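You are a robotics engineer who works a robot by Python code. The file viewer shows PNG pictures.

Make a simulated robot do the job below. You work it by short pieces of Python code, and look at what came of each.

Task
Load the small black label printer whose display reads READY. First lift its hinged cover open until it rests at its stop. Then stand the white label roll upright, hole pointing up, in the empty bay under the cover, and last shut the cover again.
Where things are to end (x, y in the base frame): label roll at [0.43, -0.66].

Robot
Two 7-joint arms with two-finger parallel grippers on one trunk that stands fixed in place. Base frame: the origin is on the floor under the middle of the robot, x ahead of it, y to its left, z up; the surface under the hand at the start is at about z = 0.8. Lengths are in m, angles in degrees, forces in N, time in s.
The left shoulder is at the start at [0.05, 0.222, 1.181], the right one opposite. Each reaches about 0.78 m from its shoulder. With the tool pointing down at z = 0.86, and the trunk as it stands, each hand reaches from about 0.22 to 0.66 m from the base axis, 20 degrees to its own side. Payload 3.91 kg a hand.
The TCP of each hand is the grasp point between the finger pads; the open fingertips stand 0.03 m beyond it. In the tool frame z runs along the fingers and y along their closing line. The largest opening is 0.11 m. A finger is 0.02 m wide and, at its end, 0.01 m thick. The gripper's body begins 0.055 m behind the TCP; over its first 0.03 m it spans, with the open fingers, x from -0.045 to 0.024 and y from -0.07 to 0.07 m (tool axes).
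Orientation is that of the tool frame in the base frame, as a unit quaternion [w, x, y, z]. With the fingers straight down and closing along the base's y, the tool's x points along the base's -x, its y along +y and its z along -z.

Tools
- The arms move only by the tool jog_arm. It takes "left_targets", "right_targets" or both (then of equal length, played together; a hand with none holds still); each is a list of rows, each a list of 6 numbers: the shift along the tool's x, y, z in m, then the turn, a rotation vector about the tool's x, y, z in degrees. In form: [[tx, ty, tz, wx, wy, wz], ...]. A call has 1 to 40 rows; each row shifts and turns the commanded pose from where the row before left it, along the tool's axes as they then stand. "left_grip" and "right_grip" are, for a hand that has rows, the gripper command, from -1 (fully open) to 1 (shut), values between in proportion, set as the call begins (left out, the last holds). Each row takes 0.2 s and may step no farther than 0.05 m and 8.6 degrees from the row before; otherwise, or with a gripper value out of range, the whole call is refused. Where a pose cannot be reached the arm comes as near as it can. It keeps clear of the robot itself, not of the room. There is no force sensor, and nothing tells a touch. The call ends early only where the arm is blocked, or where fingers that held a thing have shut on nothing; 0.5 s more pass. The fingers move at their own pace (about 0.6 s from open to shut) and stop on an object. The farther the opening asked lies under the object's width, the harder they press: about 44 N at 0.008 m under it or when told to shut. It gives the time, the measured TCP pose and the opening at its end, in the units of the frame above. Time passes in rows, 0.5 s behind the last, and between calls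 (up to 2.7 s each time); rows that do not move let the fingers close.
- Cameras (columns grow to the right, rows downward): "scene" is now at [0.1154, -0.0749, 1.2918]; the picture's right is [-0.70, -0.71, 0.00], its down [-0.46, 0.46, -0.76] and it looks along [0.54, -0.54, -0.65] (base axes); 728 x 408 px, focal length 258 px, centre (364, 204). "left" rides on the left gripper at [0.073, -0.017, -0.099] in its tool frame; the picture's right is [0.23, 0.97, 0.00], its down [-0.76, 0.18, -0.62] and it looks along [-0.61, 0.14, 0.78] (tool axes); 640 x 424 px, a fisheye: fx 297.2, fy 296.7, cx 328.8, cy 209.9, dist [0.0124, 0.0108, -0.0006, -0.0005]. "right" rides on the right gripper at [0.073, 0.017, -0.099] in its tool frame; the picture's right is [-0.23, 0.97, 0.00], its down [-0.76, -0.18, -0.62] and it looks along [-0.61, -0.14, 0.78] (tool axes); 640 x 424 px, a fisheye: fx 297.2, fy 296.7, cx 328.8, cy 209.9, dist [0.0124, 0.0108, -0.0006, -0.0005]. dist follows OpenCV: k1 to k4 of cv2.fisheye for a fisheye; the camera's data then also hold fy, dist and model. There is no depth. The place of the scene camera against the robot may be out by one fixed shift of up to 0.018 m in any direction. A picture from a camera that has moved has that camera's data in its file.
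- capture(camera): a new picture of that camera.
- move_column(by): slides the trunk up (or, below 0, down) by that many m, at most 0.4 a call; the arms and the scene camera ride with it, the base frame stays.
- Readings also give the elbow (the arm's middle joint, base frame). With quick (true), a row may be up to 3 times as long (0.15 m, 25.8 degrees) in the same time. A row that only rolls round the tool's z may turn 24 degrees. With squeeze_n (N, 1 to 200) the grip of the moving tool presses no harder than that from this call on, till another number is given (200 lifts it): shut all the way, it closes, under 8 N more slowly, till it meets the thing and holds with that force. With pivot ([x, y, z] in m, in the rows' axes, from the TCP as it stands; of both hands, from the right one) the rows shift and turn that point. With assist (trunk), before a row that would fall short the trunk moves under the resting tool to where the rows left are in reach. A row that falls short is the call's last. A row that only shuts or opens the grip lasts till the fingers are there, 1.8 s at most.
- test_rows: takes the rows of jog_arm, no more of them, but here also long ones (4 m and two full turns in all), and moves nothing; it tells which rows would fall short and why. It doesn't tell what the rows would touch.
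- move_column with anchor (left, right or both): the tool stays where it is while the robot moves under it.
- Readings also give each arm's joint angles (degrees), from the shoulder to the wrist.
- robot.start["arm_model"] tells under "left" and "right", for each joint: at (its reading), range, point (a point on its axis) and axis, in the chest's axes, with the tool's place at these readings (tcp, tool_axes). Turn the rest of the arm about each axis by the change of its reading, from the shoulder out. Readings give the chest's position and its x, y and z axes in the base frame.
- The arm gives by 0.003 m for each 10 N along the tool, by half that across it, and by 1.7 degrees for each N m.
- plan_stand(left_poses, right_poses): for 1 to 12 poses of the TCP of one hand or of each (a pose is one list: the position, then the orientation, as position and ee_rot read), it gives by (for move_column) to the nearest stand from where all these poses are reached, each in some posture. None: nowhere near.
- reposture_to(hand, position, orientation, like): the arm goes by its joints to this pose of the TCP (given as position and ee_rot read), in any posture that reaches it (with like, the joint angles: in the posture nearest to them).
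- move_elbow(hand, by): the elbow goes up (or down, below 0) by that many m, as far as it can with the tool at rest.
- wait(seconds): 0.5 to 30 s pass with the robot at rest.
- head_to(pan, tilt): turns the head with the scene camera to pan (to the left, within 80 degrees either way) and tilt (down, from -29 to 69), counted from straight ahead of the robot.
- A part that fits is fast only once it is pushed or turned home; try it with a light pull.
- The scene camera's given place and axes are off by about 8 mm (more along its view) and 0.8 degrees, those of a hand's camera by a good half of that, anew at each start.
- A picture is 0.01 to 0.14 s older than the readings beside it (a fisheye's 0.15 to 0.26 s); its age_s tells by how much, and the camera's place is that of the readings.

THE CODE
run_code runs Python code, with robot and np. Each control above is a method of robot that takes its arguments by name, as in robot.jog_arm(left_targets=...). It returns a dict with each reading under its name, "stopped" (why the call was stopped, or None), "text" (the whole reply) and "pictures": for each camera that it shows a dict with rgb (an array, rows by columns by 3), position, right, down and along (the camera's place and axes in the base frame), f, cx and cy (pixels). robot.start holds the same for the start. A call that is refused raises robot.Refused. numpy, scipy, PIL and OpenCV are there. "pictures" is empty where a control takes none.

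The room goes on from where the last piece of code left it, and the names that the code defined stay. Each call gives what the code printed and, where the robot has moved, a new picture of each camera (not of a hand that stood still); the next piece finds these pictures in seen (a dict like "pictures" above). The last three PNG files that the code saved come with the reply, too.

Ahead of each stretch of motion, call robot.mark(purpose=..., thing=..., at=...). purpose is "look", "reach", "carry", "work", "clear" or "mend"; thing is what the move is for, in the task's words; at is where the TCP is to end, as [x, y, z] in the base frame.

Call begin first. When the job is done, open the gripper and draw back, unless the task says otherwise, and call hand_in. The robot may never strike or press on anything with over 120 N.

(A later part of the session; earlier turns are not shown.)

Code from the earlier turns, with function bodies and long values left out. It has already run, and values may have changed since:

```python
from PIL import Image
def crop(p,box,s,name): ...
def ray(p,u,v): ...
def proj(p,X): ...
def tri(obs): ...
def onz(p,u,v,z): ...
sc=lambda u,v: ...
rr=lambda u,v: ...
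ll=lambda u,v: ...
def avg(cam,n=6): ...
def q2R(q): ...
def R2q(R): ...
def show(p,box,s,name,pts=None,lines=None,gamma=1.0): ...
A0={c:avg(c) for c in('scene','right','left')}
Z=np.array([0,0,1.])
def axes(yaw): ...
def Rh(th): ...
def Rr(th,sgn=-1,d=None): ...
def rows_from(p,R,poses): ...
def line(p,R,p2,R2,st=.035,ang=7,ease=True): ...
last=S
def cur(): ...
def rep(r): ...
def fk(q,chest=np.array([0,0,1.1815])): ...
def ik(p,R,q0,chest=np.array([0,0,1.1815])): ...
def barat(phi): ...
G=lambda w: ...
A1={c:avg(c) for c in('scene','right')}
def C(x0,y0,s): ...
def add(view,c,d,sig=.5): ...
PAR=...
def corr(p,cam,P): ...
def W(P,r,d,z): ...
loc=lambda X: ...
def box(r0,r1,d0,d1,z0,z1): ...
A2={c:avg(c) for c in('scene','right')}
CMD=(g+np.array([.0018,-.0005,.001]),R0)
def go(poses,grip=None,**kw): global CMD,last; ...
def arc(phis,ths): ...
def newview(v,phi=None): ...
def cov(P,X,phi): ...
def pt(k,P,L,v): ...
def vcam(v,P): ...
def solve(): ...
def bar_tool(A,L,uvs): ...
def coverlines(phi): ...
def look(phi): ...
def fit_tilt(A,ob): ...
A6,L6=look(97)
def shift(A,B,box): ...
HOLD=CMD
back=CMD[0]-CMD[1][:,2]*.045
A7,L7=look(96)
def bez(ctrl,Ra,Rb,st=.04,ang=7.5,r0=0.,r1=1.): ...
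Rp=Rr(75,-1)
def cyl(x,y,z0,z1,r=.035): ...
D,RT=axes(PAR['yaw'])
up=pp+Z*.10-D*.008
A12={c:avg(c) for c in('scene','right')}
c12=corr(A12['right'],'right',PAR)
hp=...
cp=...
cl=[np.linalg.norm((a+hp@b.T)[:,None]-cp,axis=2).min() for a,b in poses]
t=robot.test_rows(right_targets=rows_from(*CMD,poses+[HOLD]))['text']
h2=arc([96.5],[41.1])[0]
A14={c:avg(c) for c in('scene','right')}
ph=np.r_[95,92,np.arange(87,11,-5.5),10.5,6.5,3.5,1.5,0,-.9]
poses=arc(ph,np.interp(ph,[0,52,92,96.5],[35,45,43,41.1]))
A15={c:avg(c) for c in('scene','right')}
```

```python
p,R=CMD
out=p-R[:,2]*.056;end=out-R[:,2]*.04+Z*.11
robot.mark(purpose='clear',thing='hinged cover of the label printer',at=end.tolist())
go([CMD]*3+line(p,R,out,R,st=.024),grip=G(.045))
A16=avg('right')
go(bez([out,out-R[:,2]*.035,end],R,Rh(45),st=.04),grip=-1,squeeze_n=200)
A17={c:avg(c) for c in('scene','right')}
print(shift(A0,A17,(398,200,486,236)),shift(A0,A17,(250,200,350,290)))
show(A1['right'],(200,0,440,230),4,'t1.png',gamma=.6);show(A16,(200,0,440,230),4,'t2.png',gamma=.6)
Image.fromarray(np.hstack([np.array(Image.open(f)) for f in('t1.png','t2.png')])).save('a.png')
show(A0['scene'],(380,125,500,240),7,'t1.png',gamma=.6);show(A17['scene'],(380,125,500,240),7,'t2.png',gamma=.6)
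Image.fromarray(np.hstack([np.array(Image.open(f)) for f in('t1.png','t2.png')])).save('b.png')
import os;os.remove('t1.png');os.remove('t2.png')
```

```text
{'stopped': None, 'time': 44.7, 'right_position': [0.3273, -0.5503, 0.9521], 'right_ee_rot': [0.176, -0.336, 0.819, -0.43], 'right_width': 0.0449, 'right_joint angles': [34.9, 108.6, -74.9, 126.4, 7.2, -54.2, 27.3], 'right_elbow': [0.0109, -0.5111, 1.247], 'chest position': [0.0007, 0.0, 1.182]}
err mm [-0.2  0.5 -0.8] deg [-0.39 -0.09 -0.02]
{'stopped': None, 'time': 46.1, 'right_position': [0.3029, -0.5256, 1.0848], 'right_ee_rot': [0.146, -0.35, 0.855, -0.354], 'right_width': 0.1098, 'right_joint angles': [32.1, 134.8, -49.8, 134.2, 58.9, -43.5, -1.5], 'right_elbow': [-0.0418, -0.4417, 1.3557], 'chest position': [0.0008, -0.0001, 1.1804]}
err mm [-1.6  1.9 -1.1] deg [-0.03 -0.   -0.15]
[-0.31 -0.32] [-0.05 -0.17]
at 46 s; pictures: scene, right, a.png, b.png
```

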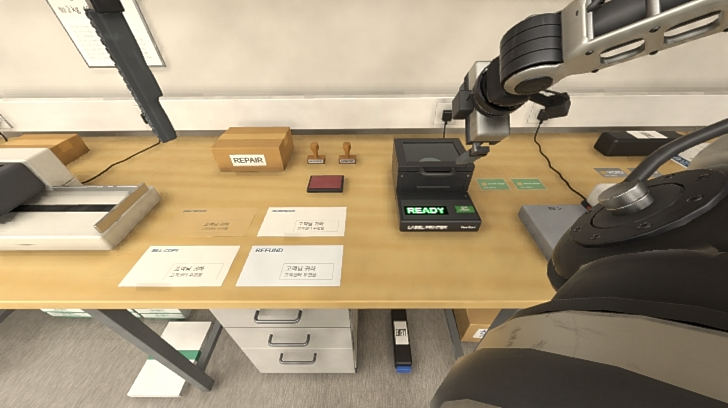

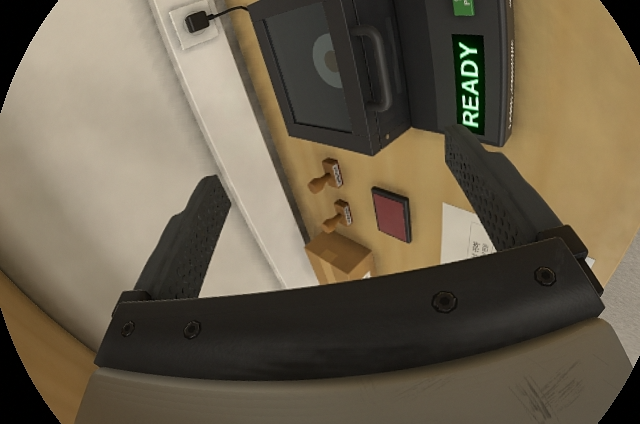

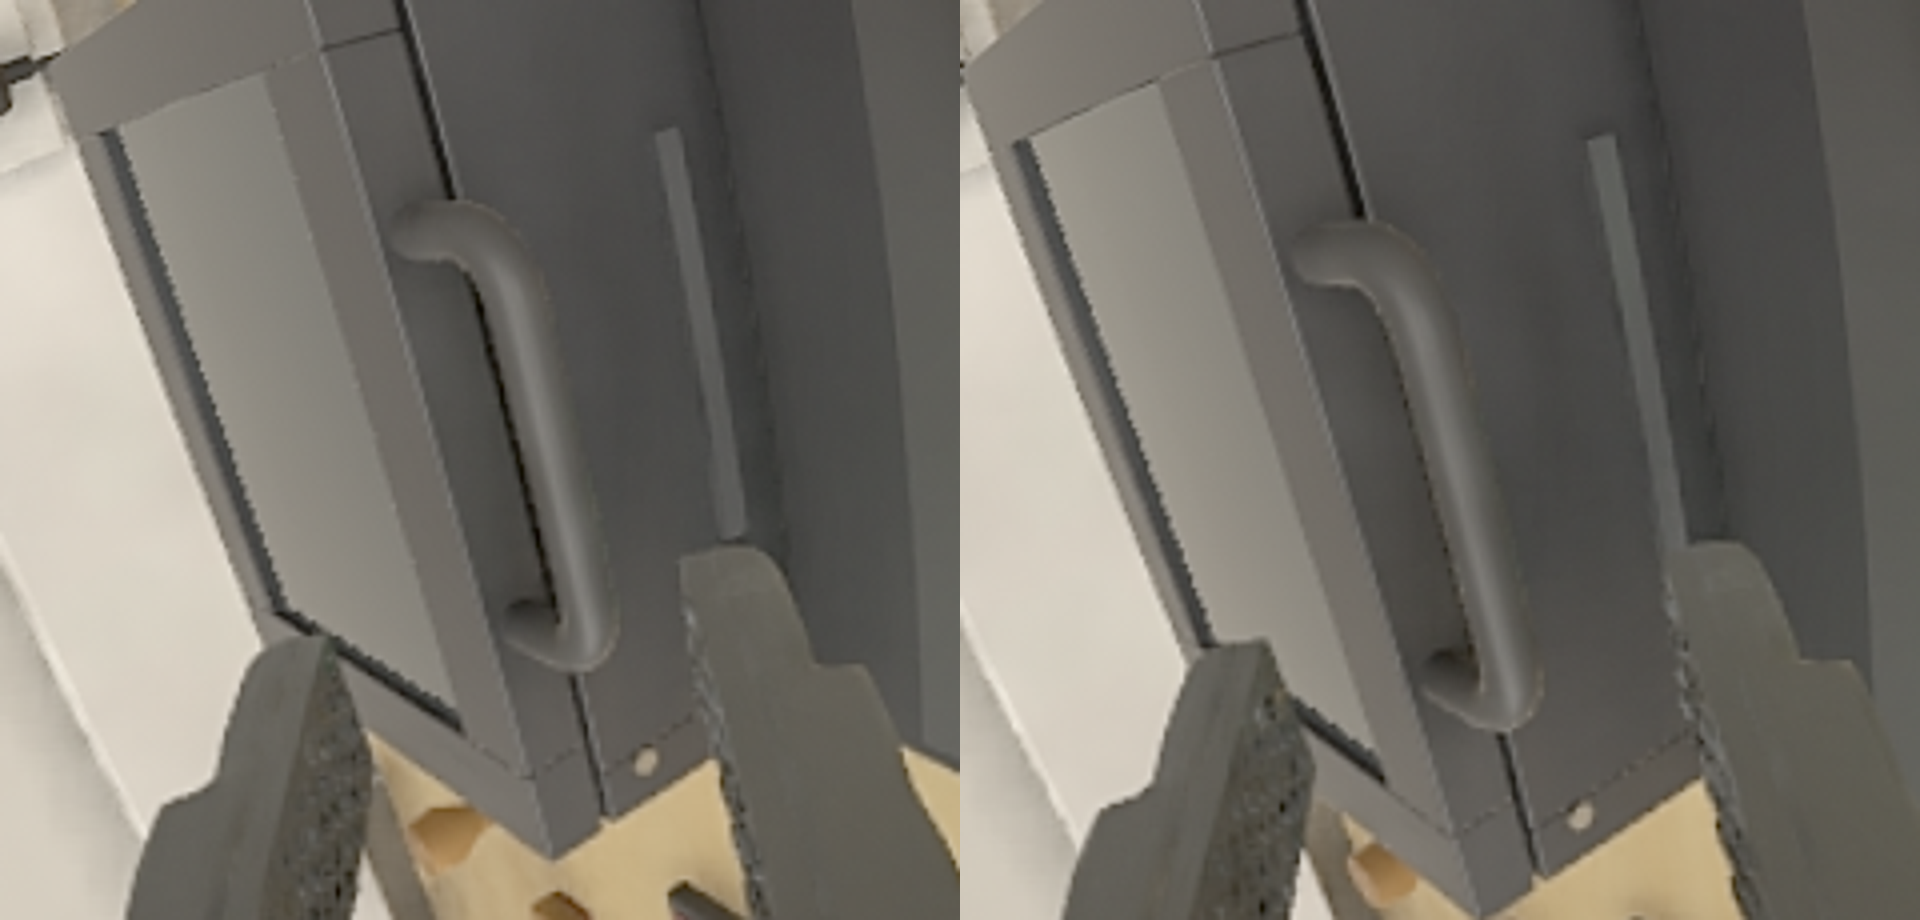

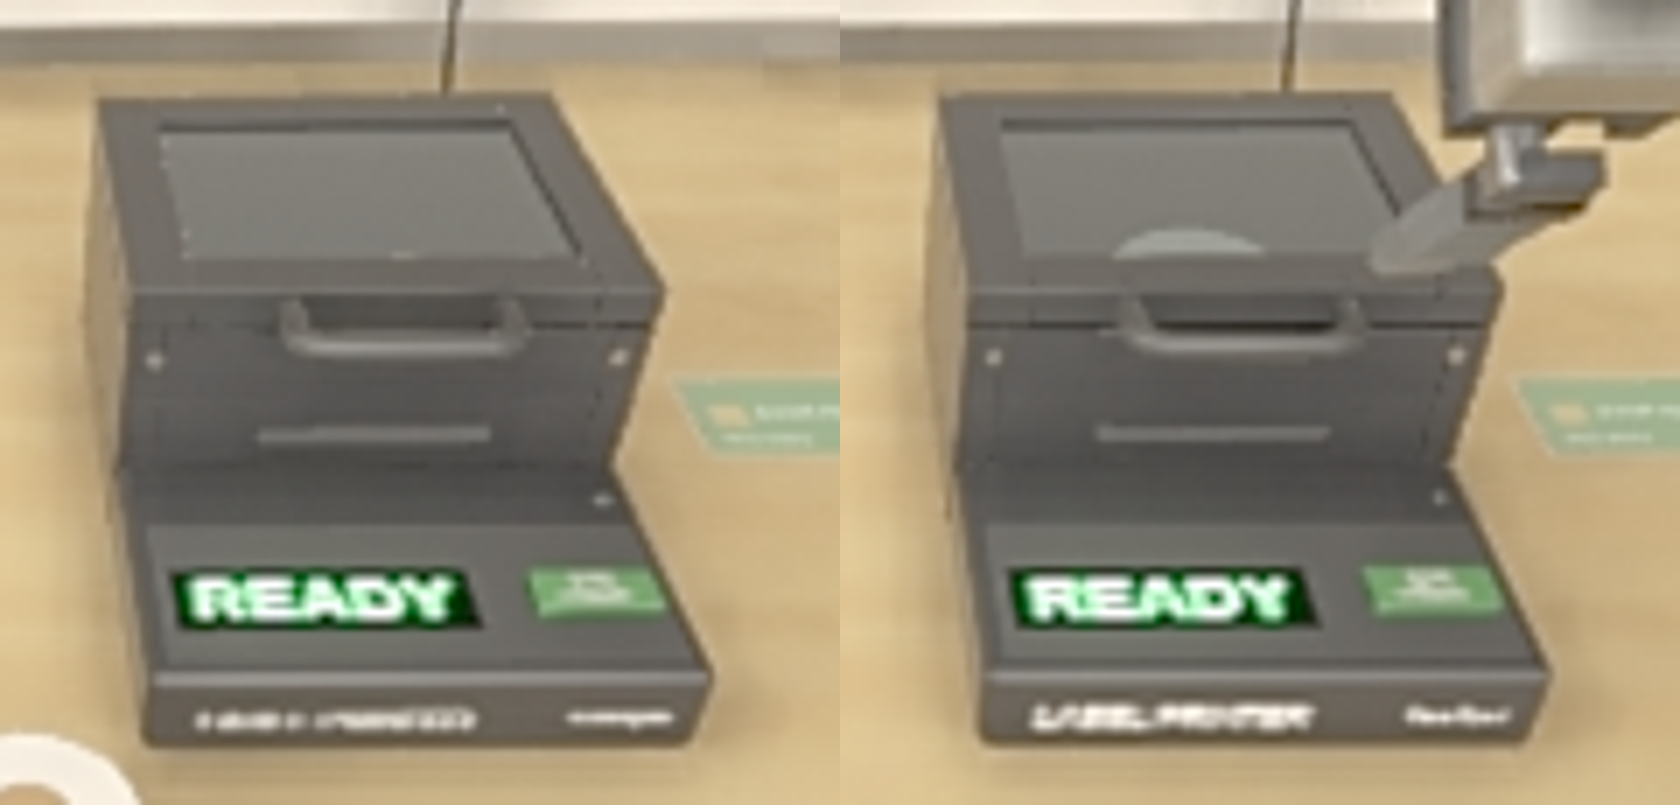

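Request:
hand_in()

```text
Handed in.
```

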